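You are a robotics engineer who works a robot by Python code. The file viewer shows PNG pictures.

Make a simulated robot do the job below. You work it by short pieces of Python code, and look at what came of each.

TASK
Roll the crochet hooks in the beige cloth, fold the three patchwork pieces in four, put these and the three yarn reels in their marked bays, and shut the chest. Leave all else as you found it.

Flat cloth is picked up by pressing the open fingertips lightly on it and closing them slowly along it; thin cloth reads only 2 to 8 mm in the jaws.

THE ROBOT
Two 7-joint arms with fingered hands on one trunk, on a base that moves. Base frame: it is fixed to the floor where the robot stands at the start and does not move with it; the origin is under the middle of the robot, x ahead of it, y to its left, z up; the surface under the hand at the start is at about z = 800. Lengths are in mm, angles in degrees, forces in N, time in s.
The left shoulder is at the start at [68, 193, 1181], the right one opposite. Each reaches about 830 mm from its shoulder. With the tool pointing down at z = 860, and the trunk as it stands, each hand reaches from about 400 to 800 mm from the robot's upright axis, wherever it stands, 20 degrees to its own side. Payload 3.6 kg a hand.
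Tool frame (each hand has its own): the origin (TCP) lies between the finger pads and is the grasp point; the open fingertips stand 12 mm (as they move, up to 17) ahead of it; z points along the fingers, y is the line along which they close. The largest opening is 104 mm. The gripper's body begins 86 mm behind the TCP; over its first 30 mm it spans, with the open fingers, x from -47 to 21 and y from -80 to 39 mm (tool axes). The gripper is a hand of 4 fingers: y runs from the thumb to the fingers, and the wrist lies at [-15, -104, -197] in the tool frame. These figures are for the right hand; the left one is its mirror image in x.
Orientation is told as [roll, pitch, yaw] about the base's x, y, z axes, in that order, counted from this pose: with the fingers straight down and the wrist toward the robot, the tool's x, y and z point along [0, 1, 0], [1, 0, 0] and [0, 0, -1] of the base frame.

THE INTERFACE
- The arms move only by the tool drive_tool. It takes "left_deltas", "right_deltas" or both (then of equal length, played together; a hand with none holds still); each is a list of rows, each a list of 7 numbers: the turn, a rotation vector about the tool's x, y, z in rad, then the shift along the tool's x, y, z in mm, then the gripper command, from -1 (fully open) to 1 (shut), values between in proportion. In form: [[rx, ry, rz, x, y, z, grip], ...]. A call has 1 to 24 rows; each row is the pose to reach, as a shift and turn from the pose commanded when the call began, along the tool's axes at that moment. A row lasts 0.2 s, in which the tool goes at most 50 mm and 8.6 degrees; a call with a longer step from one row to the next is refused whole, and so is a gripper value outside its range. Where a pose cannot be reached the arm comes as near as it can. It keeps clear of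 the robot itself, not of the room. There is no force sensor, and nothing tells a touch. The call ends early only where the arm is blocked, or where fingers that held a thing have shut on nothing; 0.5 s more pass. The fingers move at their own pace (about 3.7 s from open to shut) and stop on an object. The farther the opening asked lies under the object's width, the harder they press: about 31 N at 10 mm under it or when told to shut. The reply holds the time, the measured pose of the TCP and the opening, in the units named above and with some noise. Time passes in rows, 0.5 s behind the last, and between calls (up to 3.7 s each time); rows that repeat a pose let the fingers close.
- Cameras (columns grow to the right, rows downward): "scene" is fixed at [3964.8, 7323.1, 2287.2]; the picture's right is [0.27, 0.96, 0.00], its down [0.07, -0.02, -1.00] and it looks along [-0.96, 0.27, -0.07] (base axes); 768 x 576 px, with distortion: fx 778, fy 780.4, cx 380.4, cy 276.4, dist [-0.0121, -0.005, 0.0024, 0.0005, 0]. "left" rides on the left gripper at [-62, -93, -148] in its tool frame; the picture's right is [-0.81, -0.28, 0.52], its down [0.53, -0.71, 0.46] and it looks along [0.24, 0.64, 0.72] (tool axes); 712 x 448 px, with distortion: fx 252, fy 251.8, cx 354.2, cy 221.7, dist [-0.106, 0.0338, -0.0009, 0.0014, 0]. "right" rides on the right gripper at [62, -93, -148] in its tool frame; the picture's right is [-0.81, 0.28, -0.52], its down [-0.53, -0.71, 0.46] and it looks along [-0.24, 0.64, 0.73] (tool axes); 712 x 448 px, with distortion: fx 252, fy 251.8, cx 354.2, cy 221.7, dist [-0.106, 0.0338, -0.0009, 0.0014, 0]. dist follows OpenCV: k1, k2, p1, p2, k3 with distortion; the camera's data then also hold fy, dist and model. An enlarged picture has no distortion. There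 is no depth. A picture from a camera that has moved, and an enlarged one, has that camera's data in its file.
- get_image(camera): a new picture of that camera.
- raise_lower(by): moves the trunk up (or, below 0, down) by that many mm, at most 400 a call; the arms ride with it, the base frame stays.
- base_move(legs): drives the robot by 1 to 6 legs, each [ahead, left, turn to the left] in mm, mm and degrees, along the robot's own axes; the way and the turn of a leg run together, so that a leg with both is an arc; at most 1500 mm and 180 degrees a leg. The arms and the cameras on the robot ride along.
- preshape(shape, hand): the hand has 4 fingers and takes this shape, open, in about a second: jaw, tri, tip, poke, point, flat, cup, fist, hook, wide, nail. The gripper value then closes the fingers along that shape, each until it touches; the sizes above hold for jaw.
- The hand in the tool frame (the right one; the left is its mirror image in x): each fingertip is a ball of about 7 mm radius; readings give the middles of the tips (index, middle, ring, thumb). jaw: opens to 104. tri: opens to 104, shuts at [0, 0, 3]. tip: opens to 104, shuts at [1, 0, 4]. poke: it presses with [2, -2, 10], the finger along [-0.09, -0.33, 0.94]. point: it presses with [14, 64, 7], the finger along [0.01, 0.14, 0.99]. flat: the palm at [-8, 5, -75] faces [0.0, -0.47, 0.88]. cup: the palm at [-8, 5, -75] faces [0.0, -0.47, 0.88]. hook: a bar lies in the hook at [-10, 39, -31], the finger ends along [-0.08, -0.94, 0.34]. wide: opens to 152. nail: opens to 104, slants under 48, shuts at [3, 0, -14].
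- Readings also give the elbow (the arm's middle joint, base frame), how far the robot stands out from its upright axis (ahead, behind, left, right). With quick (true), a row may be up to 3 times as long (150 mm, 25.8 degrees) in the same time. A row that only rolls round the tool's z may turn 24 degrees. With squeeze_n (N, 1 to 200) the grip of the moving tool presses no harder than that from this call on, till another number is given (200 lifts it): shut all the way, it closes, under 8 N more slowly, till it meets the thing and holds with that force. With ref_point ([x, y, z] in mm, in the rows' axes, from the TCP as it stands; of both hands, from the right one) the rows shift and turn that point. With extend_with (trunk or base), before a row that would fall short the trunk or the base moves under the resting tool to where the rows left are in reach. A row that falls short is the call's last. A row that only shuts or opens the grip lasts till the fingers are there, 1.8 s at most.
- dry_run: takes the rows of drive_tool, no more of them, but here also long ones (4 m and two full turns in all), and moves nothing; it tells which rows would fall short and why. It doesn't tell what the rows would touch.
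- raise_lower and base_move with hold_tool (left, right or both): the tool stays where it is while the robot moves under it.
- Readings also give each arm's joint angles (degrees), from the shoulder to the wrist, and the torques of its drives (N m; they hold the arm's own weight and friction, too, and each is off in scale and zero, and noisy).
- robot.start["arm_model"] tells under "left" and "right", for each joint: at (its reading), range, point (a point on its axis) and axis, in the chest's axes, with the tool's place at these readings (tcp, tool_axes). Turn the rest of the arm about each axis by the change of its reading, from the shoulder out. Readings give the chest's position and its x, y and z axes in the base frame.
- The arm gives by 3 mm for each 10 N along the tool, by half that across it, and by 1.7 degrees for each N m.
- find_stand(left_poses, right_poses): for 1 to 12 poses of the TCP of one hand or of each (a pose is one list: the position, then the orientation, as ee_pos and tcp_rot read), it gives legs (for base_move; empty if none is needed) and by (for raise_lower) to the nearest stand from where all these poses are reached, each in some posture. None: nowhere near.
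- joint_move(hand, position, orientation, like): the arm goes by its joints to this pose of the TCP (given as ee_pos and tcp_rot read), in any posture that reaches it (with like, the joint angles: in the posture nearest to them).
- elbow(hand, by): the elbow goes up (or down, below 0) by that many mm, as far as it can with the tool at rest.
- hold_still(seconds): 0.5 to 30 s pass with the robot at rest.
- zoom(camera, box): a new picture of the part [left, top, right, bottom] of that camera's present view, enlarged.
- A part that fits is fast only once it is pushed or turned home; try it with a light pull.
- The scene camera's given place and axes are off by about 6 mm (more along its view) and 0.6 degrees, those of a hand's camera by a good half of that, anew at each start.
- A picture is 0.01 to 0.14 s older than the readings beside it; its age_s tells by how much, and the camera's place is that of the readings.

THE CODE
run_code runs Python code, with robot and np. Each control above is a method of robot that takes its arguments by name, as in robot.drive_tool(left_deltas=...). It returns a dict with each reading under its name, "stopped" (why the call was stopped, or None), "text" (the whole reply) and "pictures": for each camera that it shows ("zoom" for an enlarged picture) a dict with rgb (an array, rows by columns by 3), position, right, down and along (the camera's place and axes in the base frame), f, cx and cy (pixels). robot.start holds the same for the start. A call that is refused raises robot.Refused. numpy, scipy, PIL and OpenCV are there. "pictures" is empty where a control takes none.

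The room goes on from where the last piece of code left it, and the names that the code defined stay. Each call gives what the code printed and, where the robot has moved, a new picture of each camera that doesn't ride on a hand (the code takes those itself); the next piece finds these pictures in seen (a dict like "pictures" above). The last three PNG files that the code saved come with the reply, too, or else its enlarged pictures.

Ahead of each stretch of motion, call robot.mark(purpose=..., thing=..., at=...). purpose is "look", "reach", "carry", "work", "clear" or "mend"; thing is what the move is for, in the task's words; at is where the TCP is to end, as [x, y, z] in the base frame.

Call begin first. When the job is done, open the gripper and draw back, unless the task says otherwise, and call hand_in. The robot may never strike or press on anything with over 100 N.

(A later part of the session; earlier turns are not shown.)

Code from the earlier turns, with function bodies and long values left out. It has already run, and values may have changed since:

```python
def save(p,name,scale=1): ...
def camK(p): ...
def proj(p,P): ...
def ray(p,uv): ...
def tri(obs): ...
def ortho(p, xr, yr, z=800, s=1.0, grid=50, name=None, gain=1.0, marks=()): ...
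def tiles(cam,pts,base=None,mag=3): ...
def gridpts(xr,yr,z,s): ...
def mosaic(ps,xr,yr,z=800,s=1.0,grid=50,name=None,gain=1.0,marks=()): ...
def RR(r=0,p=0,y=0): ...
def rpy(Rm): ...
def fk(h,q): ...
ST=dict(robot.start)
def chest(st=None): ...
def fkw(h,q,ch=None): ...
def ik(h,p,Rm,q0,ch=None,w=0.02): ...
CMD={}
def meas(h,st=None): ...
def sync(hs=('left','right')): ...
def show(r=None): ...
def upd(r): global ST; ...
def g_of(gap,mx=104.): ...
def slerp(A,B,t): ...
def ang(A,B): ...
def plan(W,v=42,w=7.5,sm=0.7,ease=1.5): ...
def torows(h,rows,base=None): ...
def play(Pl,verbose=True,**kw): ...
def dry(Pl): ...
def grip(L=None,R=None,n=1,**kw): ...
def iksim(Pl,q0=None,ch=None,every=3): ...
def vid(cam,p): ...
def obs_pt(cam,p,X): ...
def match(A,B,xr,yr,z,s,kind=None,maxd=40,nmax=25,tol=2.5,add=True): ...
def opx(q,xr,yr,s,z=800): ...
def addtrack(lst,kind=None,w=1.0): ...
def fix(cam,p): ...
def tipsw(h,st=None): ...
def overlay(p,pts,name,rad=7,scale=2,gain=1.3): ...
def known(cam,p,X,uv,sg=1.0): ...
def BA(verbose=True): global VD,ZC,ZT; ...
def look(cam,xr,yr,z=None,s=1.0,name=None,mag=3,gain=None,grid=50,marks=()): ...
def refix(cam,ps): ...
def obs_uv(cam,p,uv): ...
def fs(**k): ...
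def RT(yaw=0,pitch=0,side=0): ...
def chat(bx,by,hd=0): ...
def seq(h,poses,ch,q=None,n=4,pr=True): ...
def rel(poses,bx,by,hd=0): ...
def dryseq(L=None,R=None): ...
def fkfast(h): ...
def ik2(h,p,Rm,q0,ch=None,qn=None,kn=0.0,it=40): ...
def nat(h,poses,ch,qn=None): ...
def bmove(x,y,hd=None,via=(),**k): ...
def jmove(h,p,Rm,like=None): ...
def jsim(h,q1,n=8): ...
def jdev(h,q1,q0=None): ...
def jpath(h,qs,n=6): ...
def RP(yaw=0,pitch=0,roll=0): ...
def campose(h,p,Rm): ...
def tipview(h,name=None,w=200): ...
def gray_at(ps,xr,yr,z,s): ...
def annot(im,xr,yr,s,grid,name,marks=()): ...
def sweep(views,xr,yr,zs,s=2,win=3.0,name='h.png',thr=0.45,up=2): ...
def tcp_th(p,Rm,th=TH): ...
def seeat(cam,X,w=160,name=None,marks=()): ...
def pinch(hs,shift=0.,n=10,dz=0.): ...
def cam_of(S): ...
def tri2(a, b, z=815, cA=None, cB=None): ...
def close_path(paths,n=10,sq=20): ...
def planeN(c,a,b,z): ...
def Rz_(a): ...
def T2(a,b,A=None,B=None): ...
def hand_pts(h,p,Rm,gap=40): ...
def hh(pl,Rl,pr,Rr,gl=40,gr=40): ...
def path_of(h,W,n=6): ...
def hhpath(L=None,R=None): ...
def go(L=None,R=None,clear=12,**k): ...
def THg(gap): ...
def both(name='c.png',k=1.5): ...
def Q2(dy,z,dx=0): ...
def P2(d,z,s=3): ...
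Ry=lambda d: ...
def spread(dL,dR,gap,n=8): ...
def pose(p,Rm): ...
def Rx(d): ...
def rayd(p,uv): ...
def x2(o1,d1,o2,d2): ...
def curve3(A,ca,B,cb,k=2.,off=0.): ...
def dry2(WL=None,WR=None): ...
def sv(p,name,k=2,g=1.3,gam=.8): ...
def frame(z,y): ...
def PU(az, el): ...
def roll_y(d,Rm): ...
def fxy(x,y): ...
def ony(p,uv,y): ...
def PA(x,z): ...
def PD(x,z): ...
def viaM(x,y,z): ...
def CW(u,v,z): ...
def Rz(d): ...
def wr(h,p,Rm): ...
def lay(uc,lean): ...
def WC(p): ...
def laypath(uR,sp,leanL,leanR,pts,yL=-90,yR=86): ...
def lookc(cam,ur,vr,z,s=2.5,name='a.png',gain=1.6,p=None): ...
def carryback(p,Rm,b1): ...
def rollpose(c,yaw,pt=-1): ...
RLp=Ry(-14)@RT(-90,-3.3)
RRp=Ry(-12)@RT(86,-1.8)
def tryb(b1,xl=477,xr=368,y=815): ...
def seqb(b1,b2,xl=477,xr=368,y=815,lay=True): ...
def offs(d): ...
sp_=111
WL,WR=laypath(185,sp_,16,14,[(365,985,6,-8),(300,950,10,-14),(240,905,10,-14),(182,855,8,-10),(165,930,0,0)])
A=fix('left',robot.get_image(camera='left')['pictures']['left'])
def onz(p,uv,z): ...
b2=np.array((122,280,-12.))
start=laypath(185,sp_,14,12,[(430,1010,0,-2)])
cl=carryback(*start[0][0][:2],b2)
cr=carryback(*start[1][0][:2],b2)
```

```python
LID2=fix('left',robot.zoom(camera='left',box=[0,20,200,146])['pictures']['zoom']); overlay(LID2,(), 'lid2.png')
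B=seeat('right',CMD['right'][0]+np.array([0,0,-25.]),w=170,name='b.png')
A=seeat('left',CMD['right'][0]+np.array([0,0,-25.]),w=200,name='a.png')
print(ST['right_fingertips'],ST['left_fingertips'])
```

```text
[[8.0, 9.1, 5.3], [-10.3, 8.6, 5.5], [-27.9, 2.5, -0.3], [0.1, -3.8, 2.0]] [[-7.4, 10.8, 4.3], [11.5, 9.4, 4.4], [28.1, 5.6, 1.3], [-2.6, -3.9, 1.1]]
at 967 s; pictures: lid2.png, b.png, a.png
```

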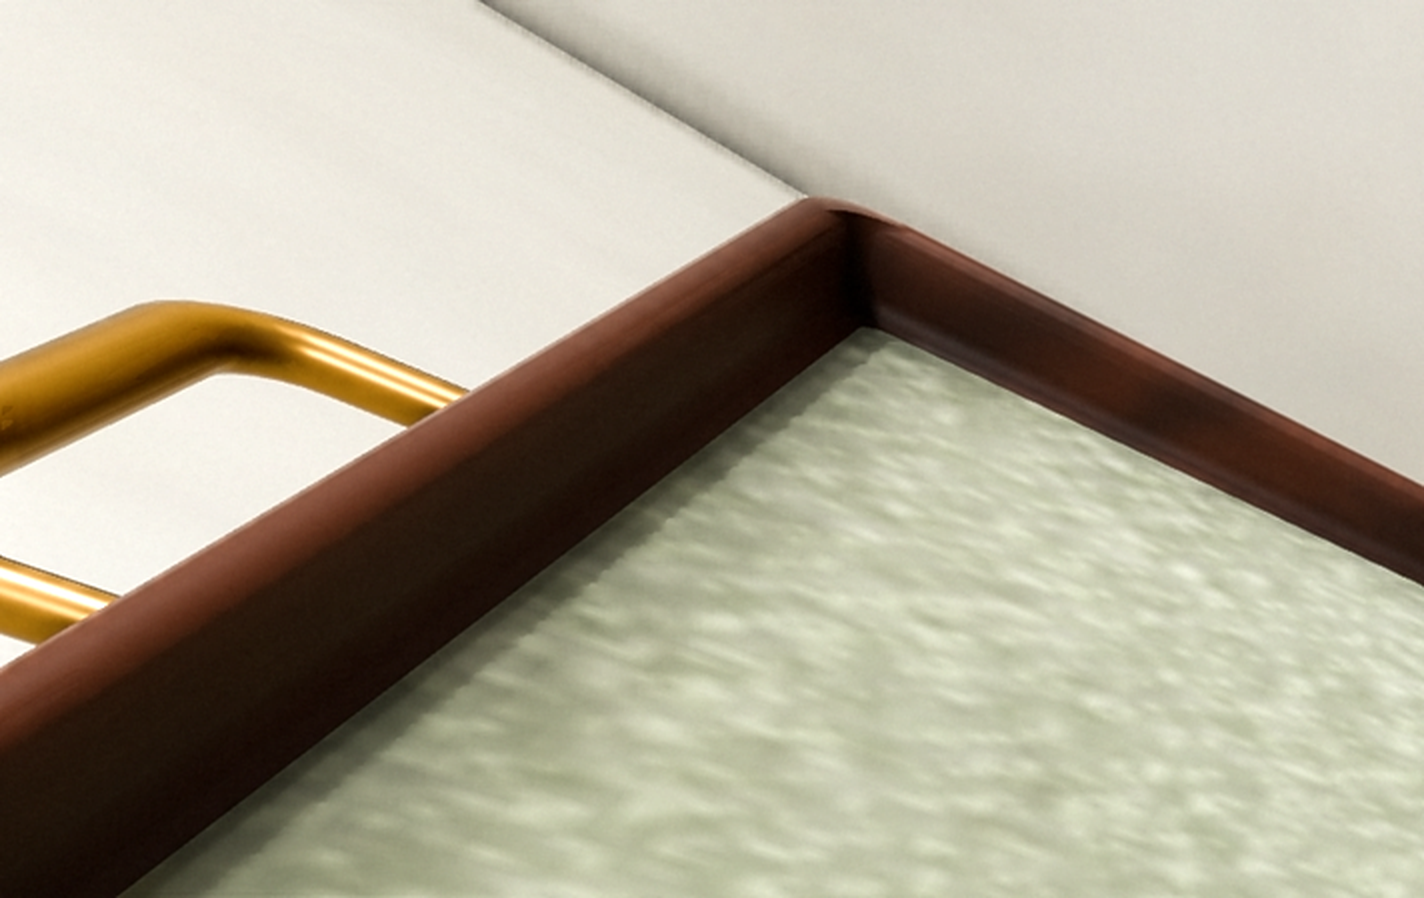

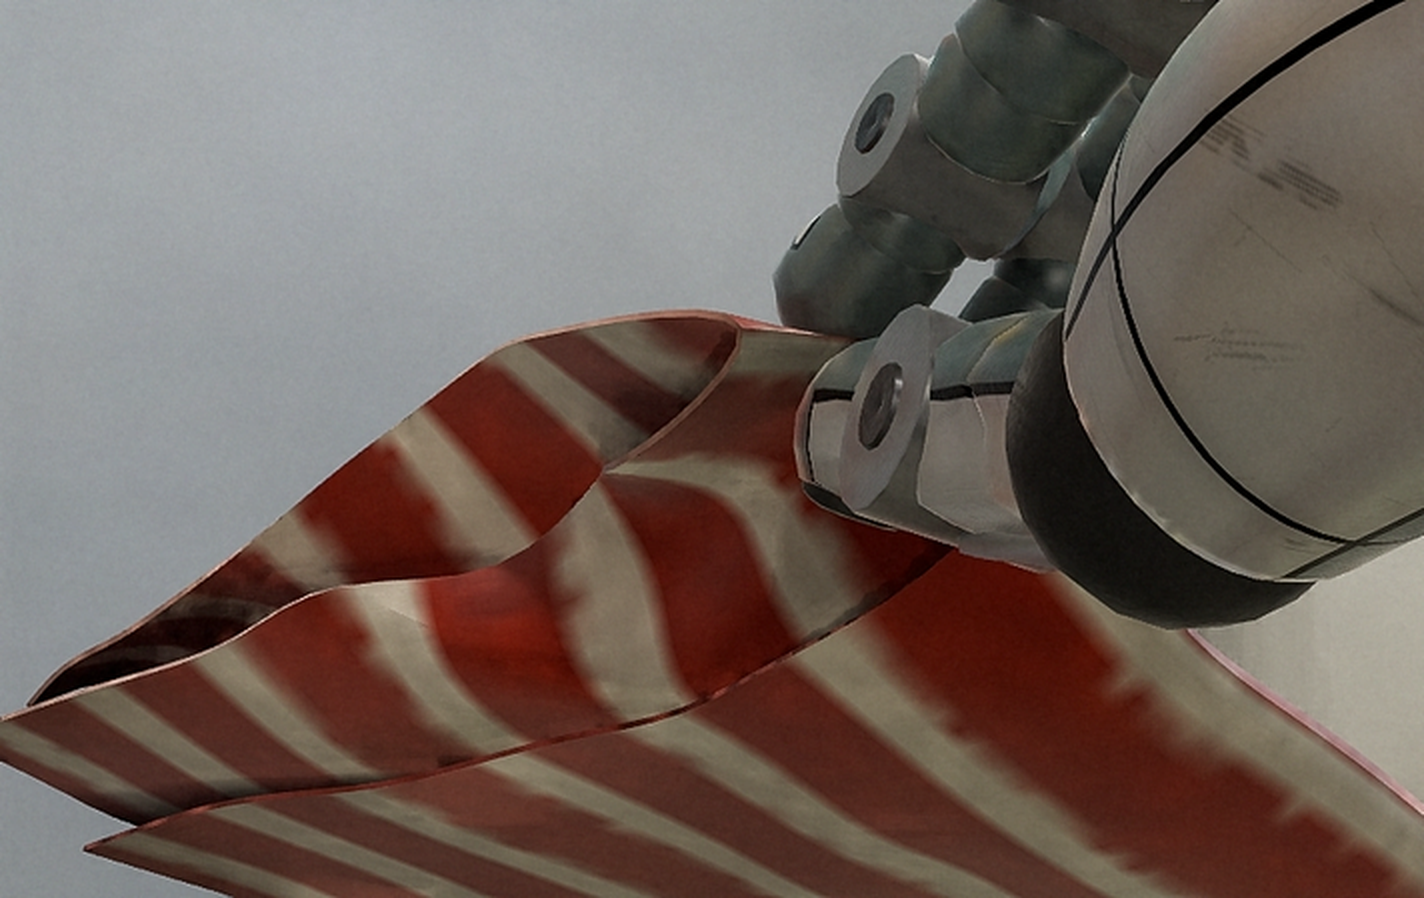

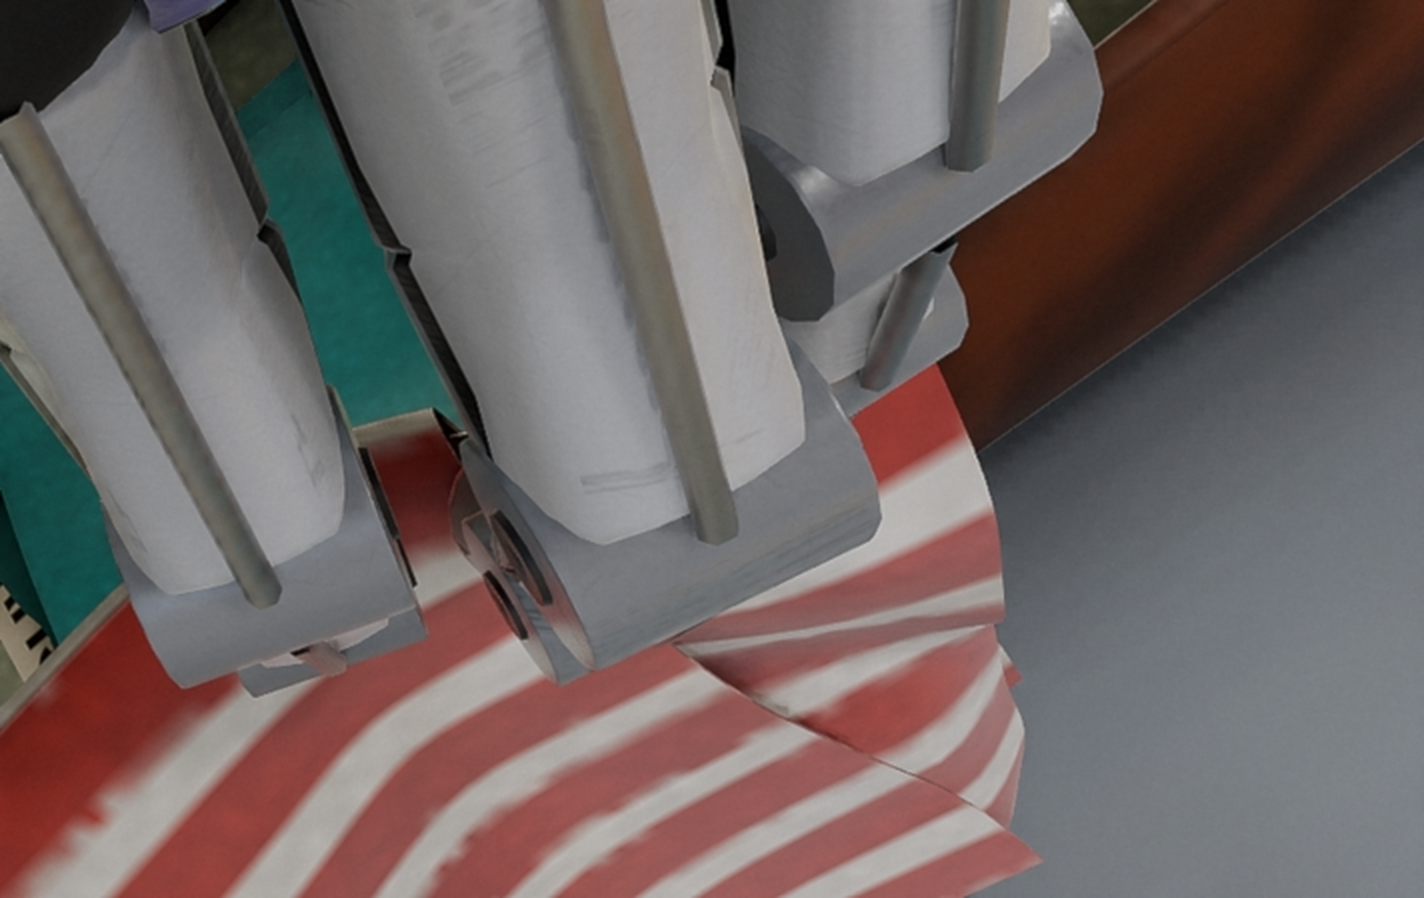

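```python
WL,WR=laypath(183,sp_,16,14,[(380,985,6,-8),(305,950,10,-14),(243,903,10,-14),(186,858,8,-10)])
d=dryseq(L=[w[:2] for w in WL],R=[w[:2] for w in WR])
if 'every row is in reach' in d['text']:
    go(L=WL,R=WR,v=20)
    both('now.png',1.4)
    lookc('left',(120,380),(110,380),826,s=3,name='a.png'); lookc('right',(120,380),(110,380),826,s=3,name='b.png')
```

```text
every row is in reach
NOTE ["left joints allow a turn about the tool's z of: [10.0, -80.0]", "right joints allow a turn about the tool's z of: [10.0, -100.0]"]
left rows 17 at [792.3 168.7 858.2] [15.9, 7.6, -97.6] err [-0.3  0.   0.2] 0.3 gap 4.9 q [98, 12, -71, 45, 85, -60, -67]
right rows 17 at [683.7 187.8 857.8] [-14.2, -10.6, 78.8] err [ 0.4  0.  -0.2] 0.2 gap 0.0 q [93, 30, -82, 82, 98, -40, -57]
at 971 s; pictures: scene, now.png, a.png, b.png
```

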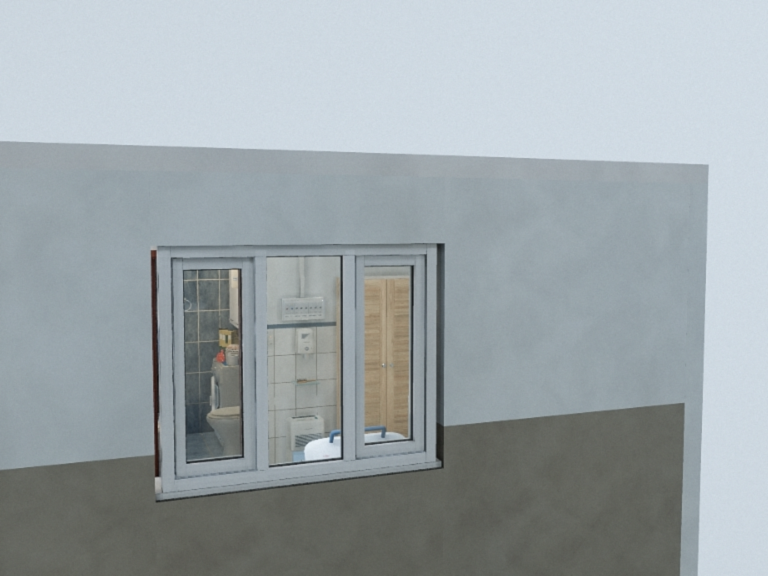

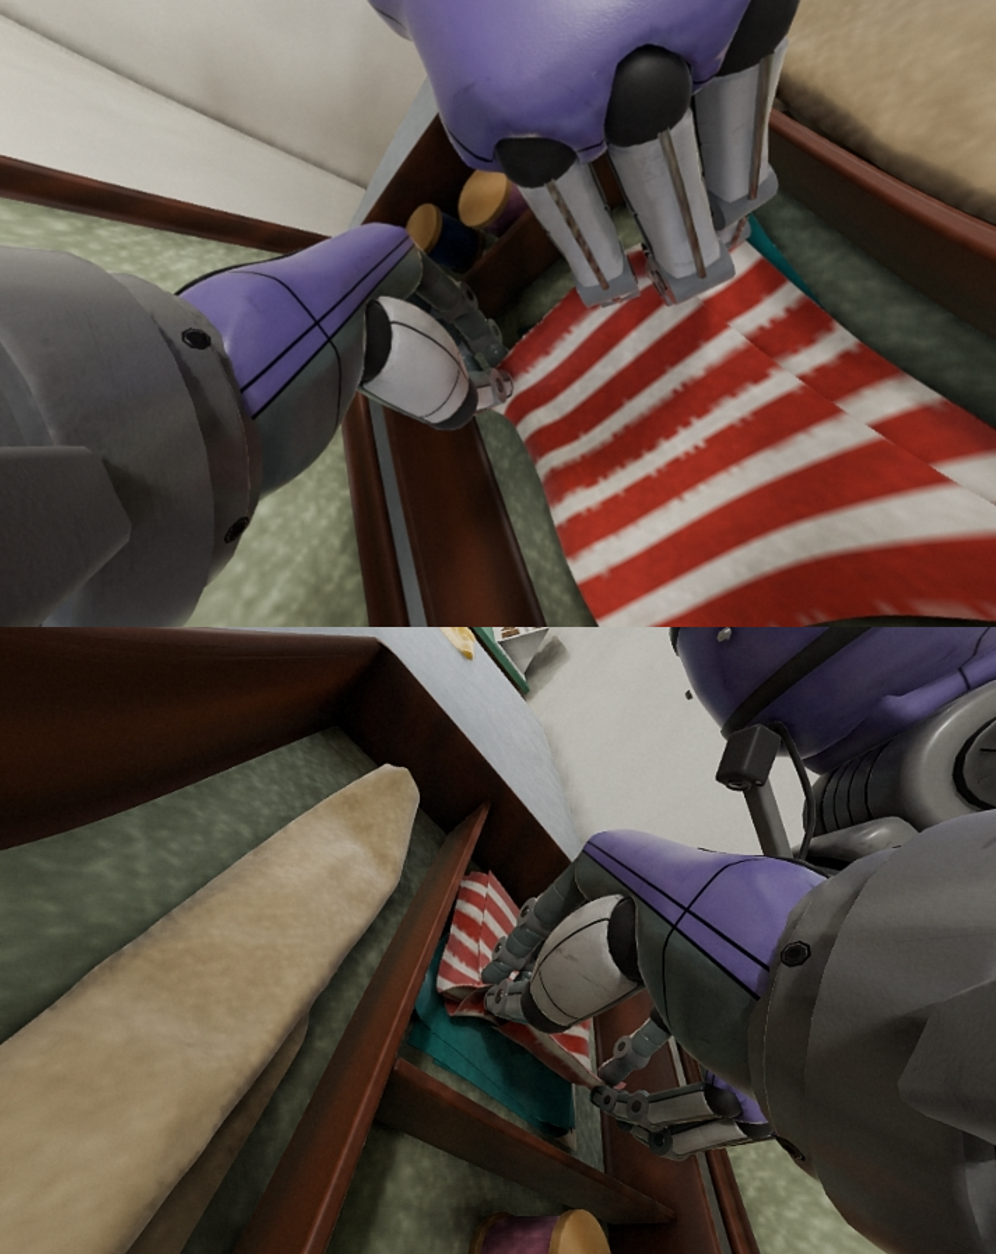

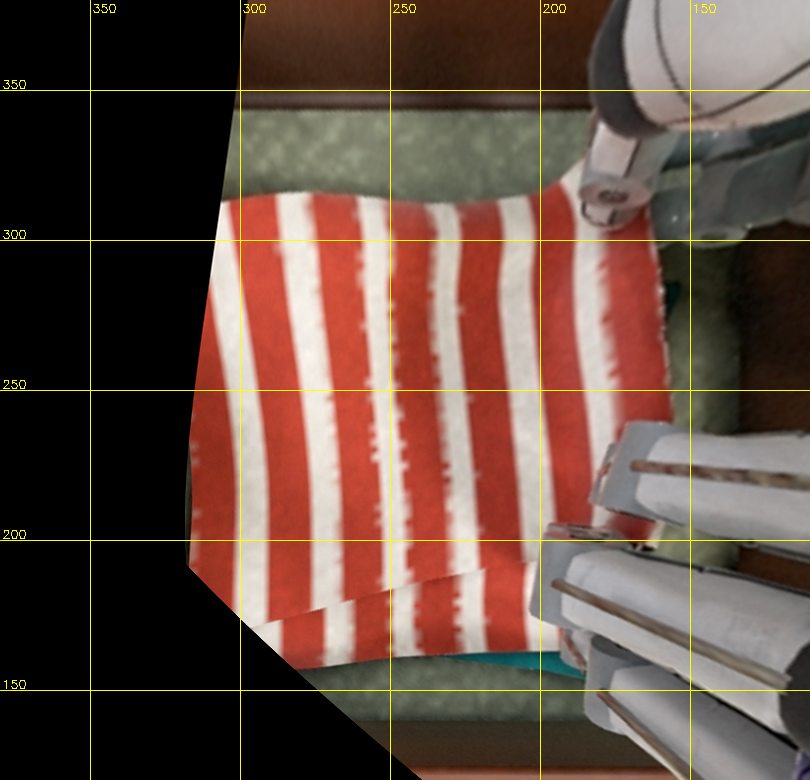

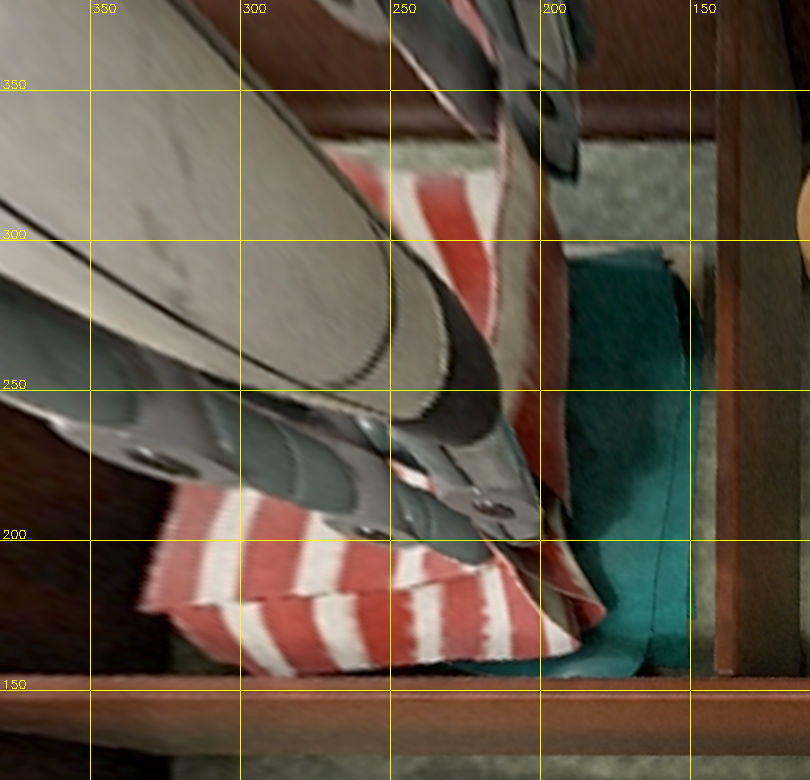

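```python
WL,WR=laypath(183,sp_,16,14,[(180,850,8,-9)])
go(L=WL,R=WR,v=8)
robot.mark(purpose='clear',thing='the folded striped patchwork piece',at=[float(x) for x in CW(294,165,930)])
grip(L=g_of(21),R=g_of(21),n=4)
both('now.png',1.4)
```

```text
NOTE ["left joints allow a turn about the tool's z of: [10.0, -80.0]", "right joints allow a turn about the tool's z of: [10.0, -100.0]"]
left rows 3 at [791.  163.3 850. ] [15.9, 7.6, -97.5] err [-0.6  0.5  0. ] 0.3 gap 4.9 q [97, 10, -71, 43, 85, -59, -68]
right rows 3 at [682.4 182.1 849.9] [-14.2, -9.8, 78.5] err [ 0.2  0.2 -0.1] 0.1 gap 0.0 q [92, 30, -82, 82, 98, -40, -57]
NOTE ["left joints allow a turn about the tool's z of: [10.0, -80.0]", "right joints allow a turn about the tool's z of: [10.0, -100.0]"]
left rows 4 at [791.2 163.3 850. ] [15.9, 7.6, -97.5] err [-0.4  0.5  0. ] 0.3 gap 19.7 q [97, 10, -71, 43, 85, -59, -68]
right rows 4 at [682.2 182.1 849.9] [-14.2, -9.8, 78.5] err [-0.   0.2 -0.1] 0.1 gap 21.1 q [92, 30, -82, 82, 98, -40, -57]
at 974 s; pictures: scene, now.png
```

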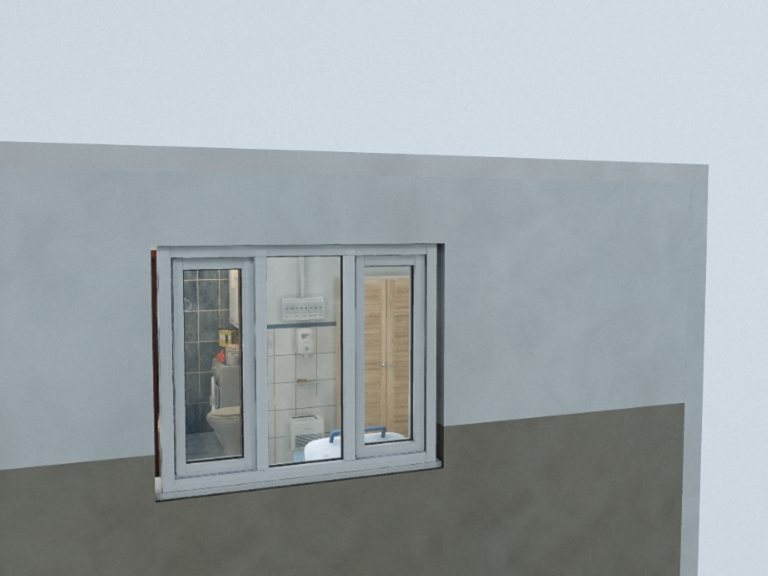

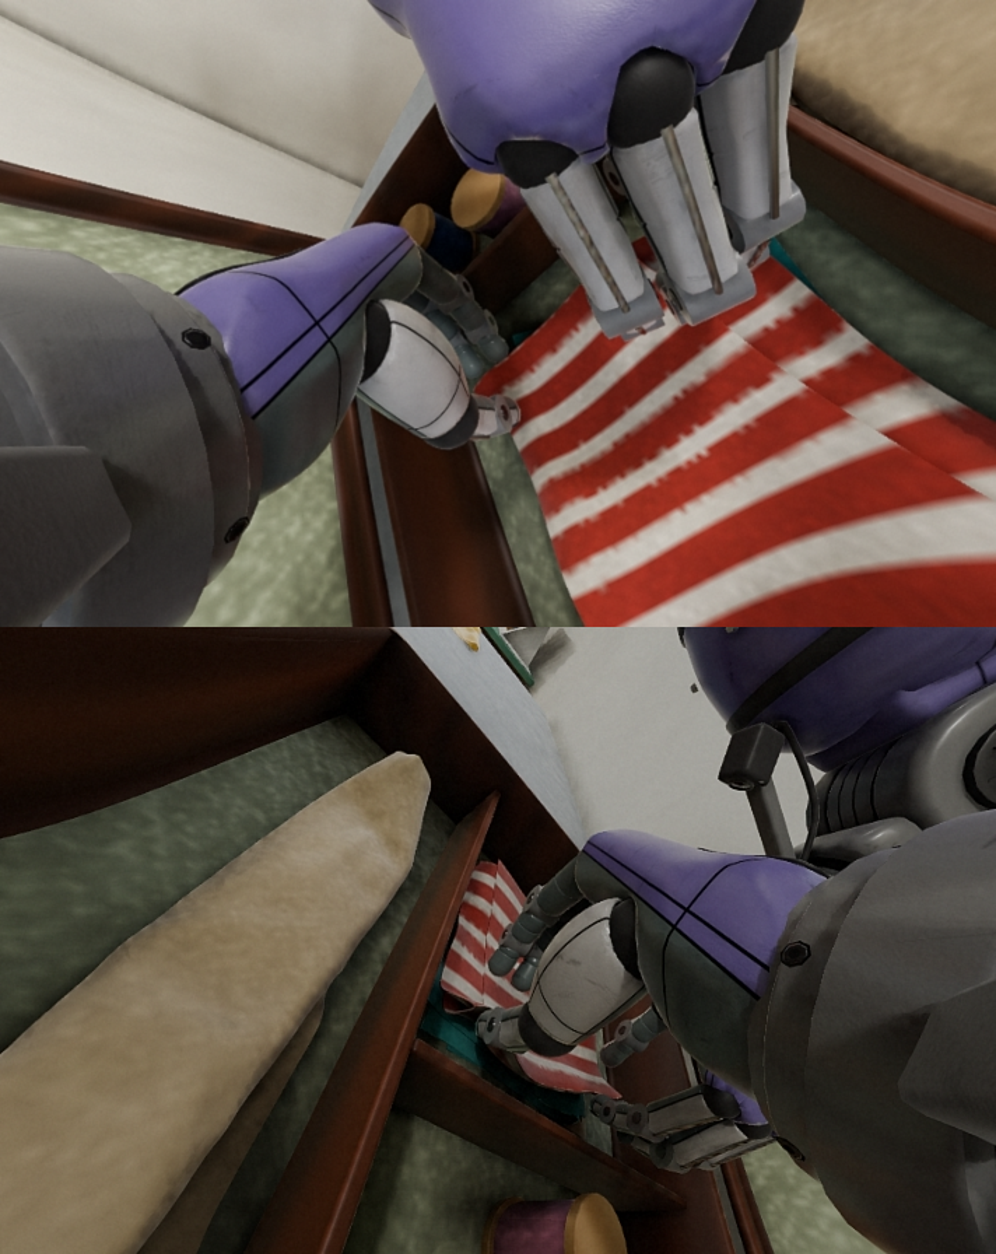

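```python
WL,WR=laypath(183,sp_,16,14,[(172,862,6,-6),(170,895,2,-3)])
W2=laypath(165,sp_,14,12,[(200,985,-3,-2)])
WL+=W2[0];WR+=W2[1]
WL[-1]=WL[-1][:2]+(g_of(32),);WR[-1]=WR[-1][:2]+(g_of(32),)
d=dryseq(L=[w[:2] for w in WL],R=[w[:2] for w in WR])
if 'every row is in reach' in d['text']:
    go(L=WL,R=WR,v=18)
    both('now.png',1.4)
    SA=lookc('left',(120,380),(110,380),828,s=3,name='a.png'); SB=lookc('right',(120,380),(110,380),828,s=3,name='b.png')
```

```text
every row is in reach
NOTE ["left joints allow a turn about the tool's z of: [30.0, -80.0]", "right joints allow a turn about the tool's z of: [130.0, -110.0]"]
left rows 10 at [777.9 186.5 985.3] [14.2, -3.0, -100.5] err [0.6 0.9 0.3] 0.2 gap 31.3 q [103, 22, -64, 60, 95, -69, -63]
right rows 10 at [667.9 204.7 985.2] [-12.1, -3.1, 76.7] err [-0.   0.   0.2] 0.3 gap 32.1 q [110, 29, -82, 92, 93, -54, -32]
at 977 s; pictures: scene, now.png, a.png, b.png
```

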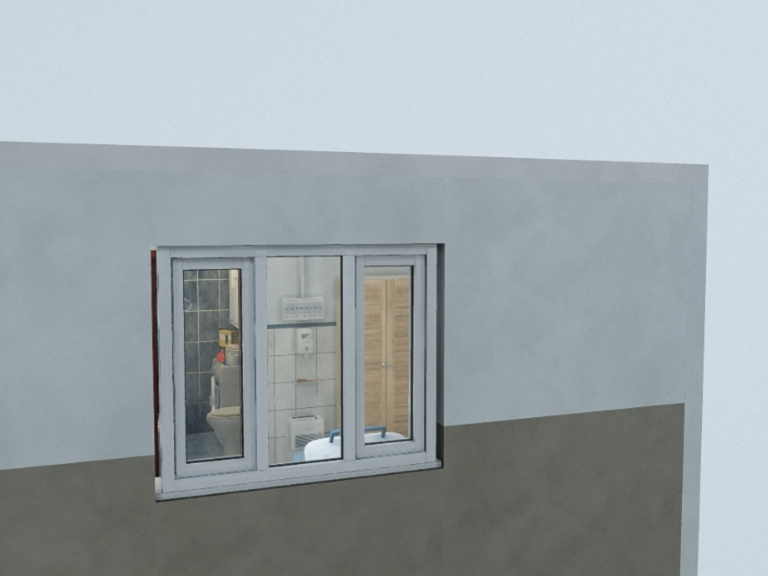

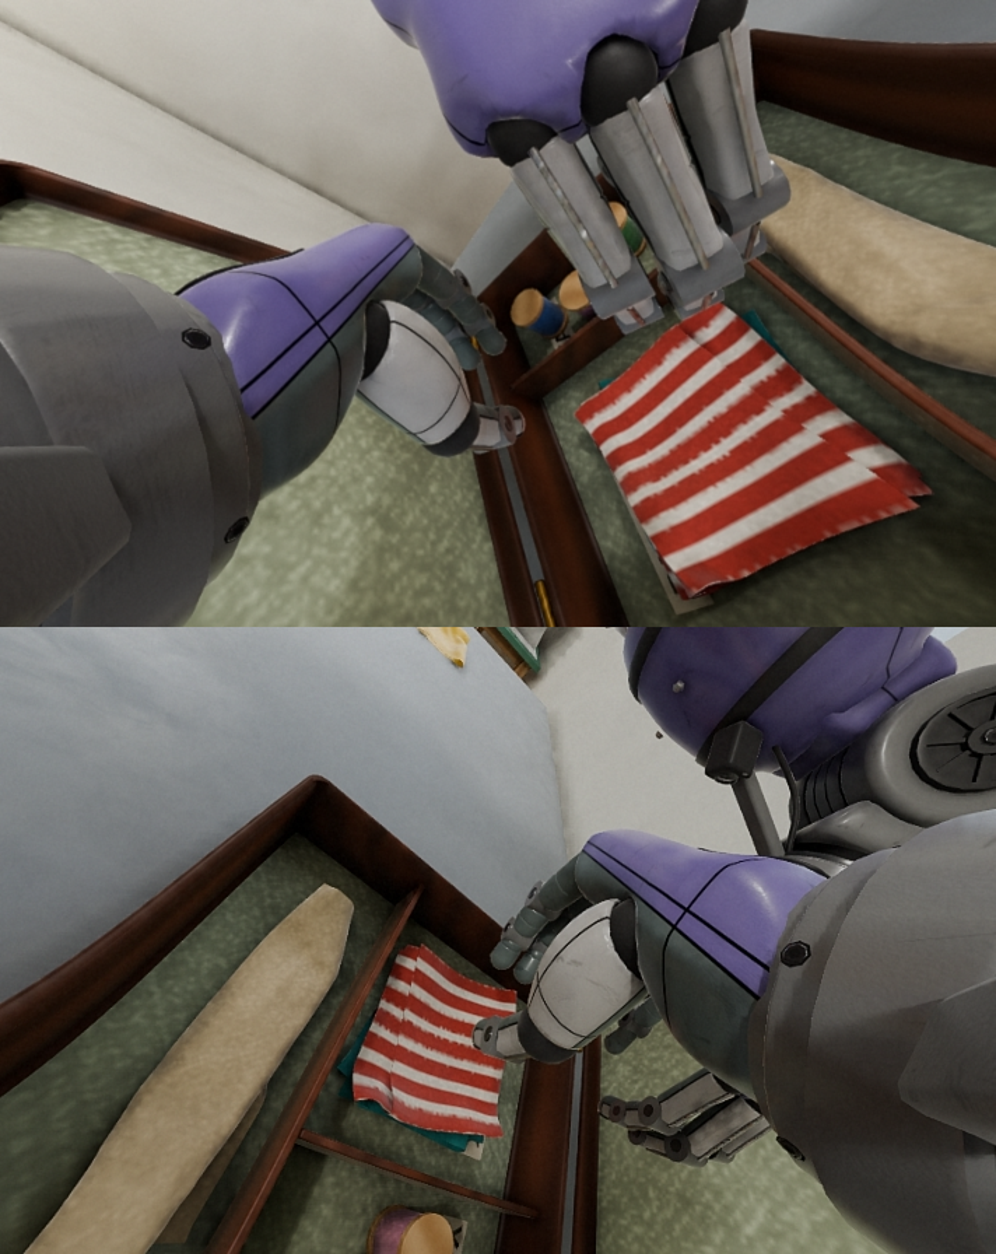

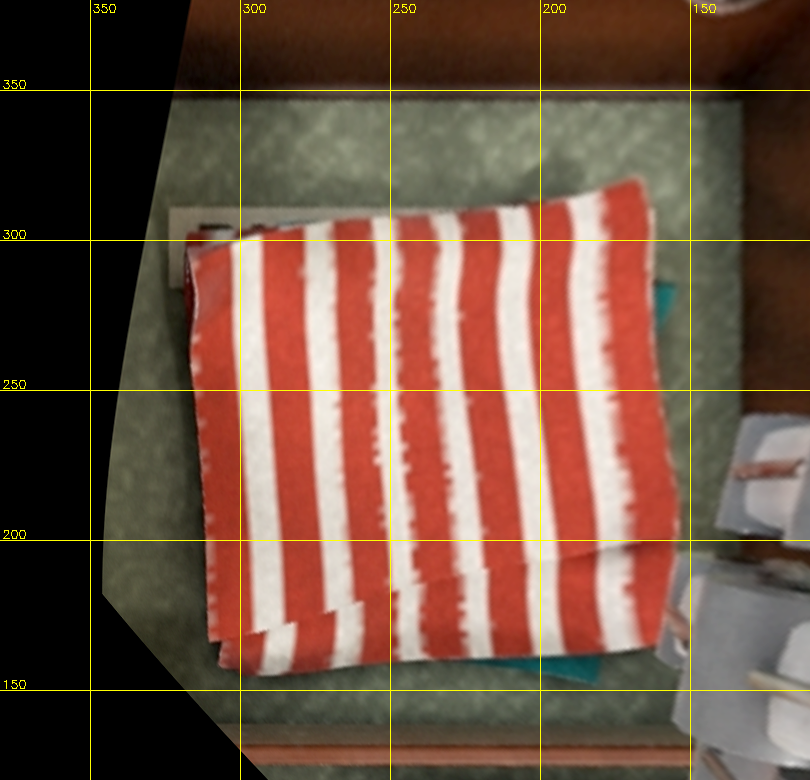

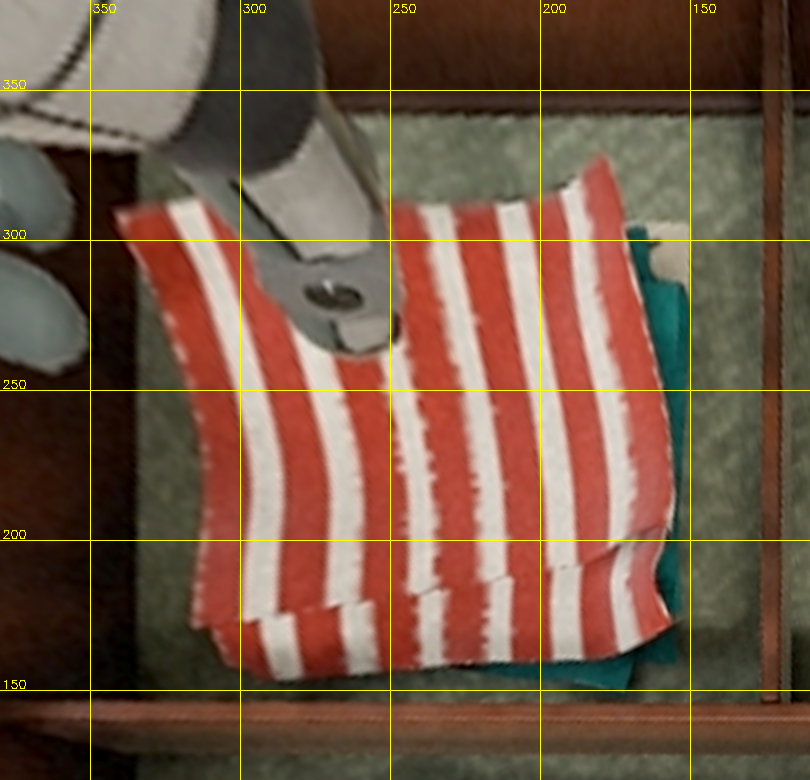

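```python
k=1.4
for a,b in [((577,414),(500,1136-627)),((916,506),(419,944-627)),((688,594),(517,991-627)),((698,343),(392,1090-627)),((783,398),(397,1030-627)),((823,440),(404,1005-627))]:
    r=tri([(SA,(a[0]/k,a[1]/k)),(SB,(b[0]/k,b[1]/k))]); print(r[1], WC(r[0]).round(1))
def seqy(b1,b2,xl=605,xr=494,y=1215):
    b1=np.array(b1,float);b2=np.array(b2,float)
    L=[carryback((xl,y,905),RLp,b1),carryback((xl,y,809),RLp,b1),carryback((xl+10,y-40,1020),RLp,b1)]
    R=[carryback((xr,y,905),RRp,b1),carryback((xr,y,809),RRp,b1),carryback((xr+10,y-40,1020),RRp,b1)]
    s=laypath(183,111,14,12,[(430,1020,0,-2)])
    WL,WR=laypath(183,111,16,14,[(380,1000,6,-8),(305,960,10,-14),(243,910,10,-14),(170,865,8,-10),(160,930,0,0)])
    L+=[carryback(w[0],w[1],b2) for w in s[0]+WL];R+=[carryback(w[0],w[1],b2) for w in s[1]+WR]
    print(b1,b2); r=dryseq(L=L,R=R); return r
for b in [(60,980,0),(50,1030,0),(20,1030,0),(50,1100,0)]: seqy(b,(122,285,-12))
```

```text
[0.9, 0.9] [312.9 173.9 839.7]
[0.2, 0.2] [167.7 309.9 832. ]
[0.3, 0.3] [283.7 314.7 858.9]
[1.7, 1.7] [198.8 175.9 825. ]
[7.6, 7.6] [184.  233.4 809.6]
[8.2, 8.2] [183.6 264.  801.4]
[ 60. 980.   0.] [122. 285. -12.]
every row is in reach
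[  50. 1030.    0.] [122. 285. -12.]
every row is in reach
[  20. 1030.    0.] [122. 285. -12.]
every row is in reach
[  50. 1100.    0.] [122. 285. -12.]
every row is in reach
at 977 s; pictures: scene
```

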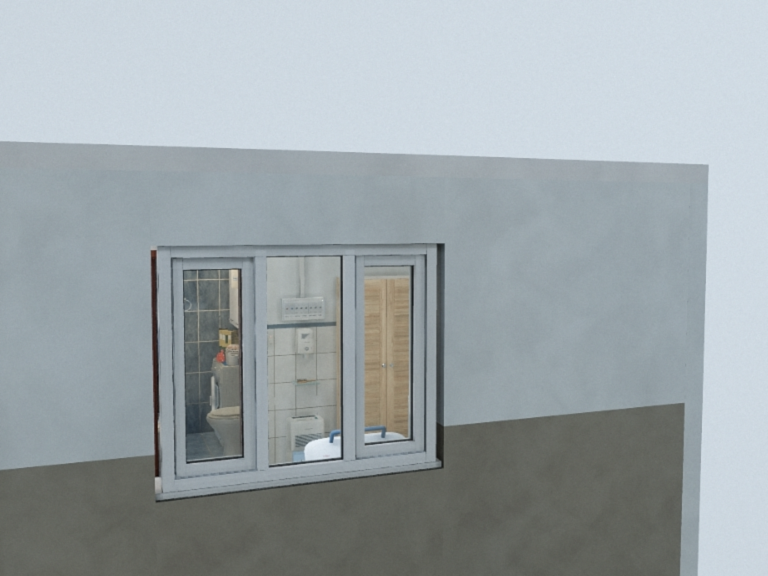

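```python
X=CW(280,310,845)
A=seeat('left',X,w=130,name='a.png'); B=seeat('right',X,w=130,name='b.png')
```

```text
at 977 s; pictures: a.png, b.png
```

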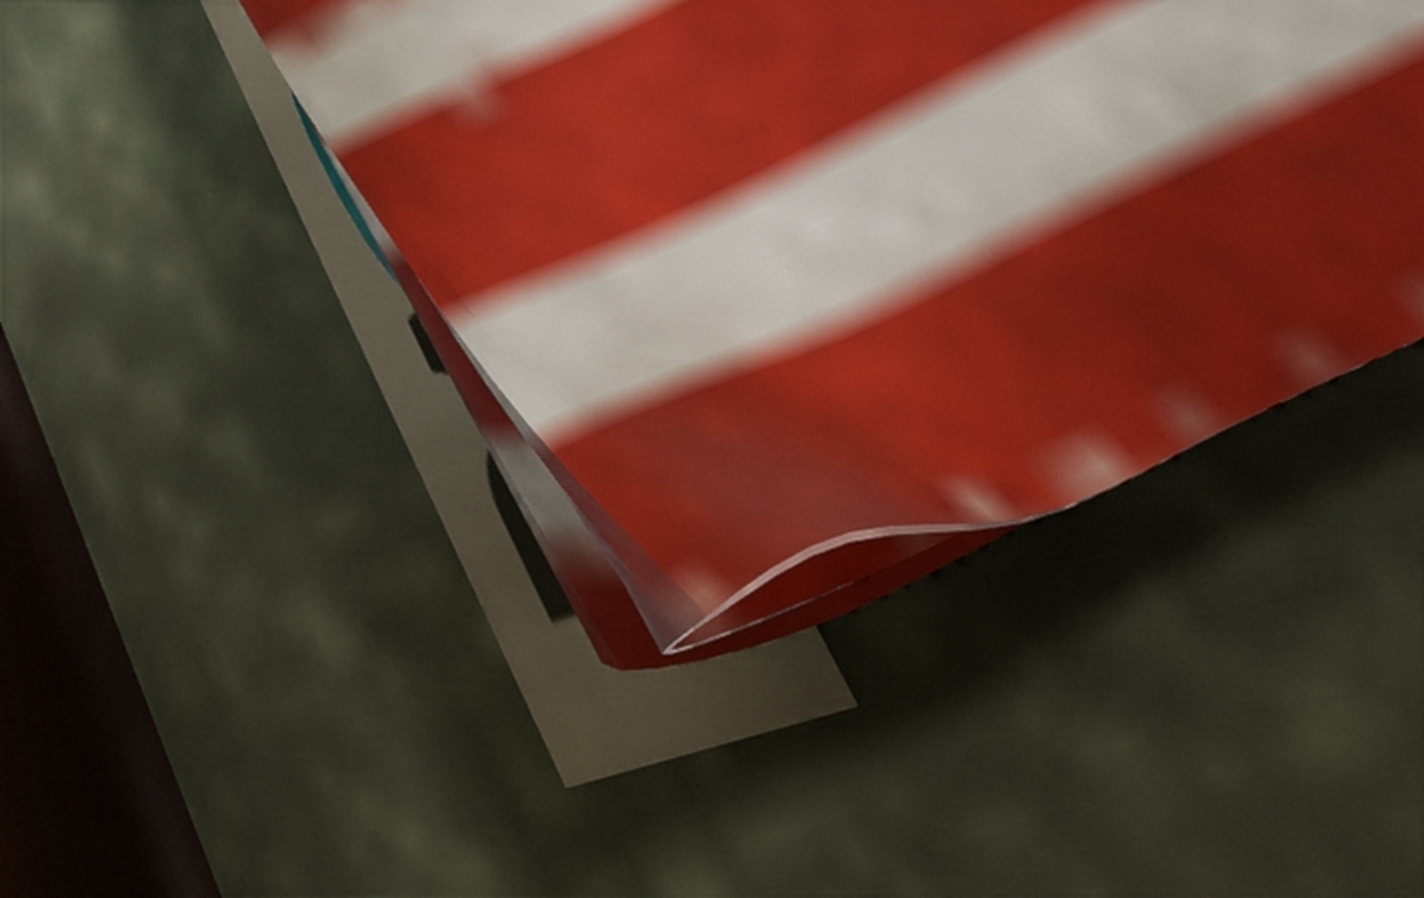

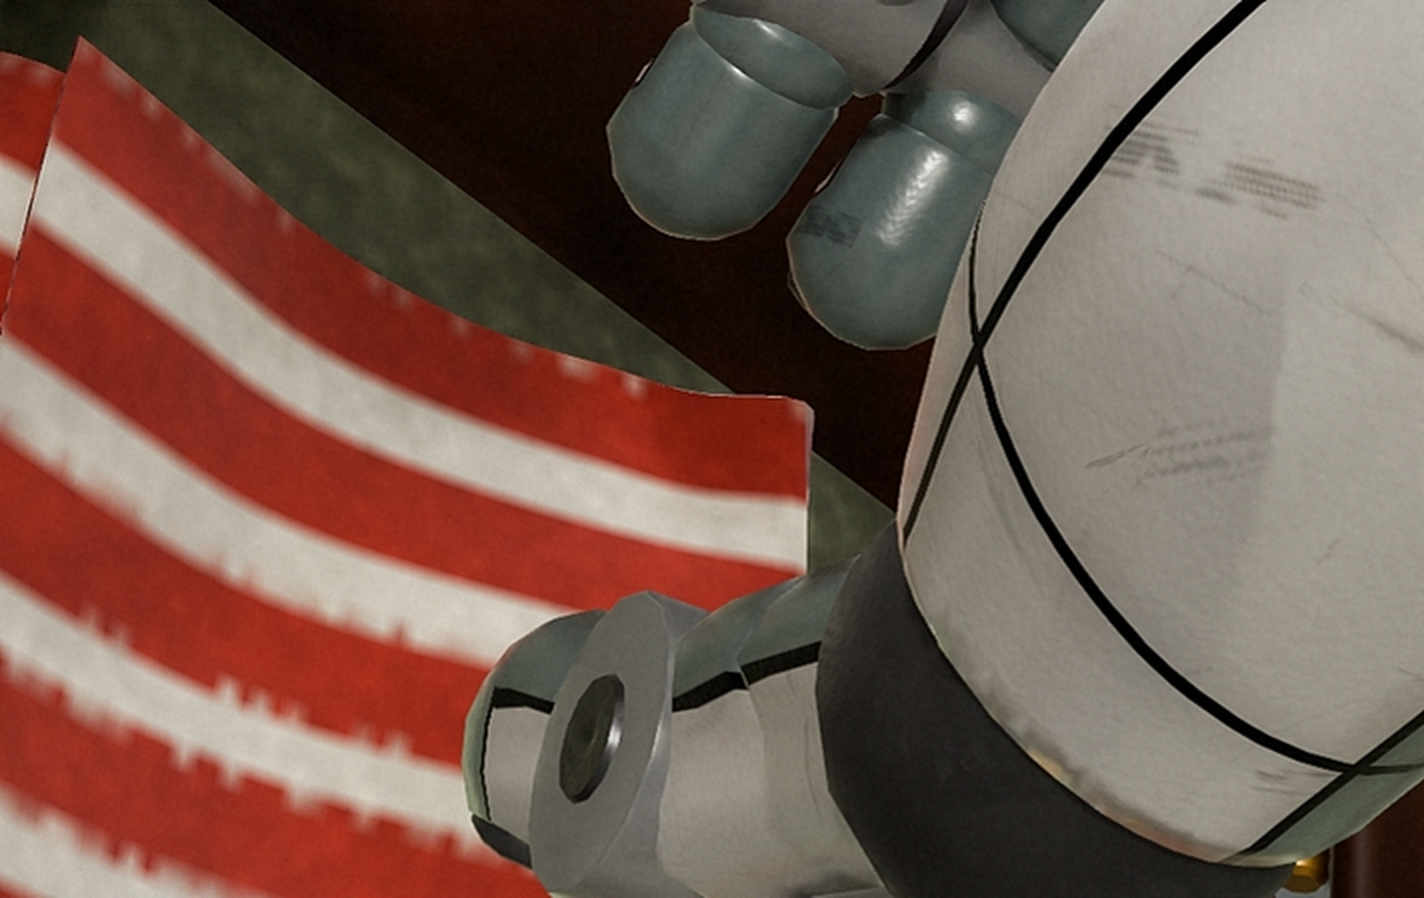

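```python
robot.mark(purpose='reach',thing='the folded yellow patchwork piece',at=[605,1215,810])
bmove(52,1005,0)
L=[((612,1210,905),RLp,g_of(36))]
R=[((496,1210,905),RRp,g_of(36))]
go(L=L,R=R,v=36)
both('now.png',1.4)
SA=look('left',(440,670),(1030,1260),z=808,s=4,grid=20,name='a.png')
SB=look('right',(440,670),(1030,1260),z=808,s=4,grid=20,name='b.png')
```

```text
t 983.8 stopped None base [52.7, 1021.9, -0.7] chest [102.6, 1020.1, 1193.9] bow 26.8
  left [705.5, 1057.6, 985.3] [14.2, -3.0, -89.3] gap 31.3 jaw q [103.4, 22.2, -63.7, 59.7, 95.4, -68.8, -63.3] elb [417.0, 1304.0, 1128.0]
  right [594.4, 1054.0, 985.0] [-12.1, -2.7, 88.0] gap 32.1 jaw q [110.1, 28.5, -82.3, 91.9, 93.2, -54.3, -32.1] elb [404.0, 701.0, 1156.0]
NOTE ["left joints allow a turn about the tool's z of: [130.0, -80.0]", "right joints allow a turn about the tool's z of: [120.0, -90.0]"]
left rows 8 at [ 612.1 1210.7  905.5] [14.2, -3.3, -90.7] err [0.1 0.7 0.5] 0.2 gap 35.4 q [85, 52, -59, 86, 103, -64, -73]
right rows 8 at [ 495.7 1210.5  904.8] [-12.0, -2.4, 86.4] err [-0.3  0.5 -0.2] 0.2 gap 36.2 q [104, 8, -92, 96, 63, -49, 3]
at 986 s; pictures: scene, now.png, a.png, b.png
```

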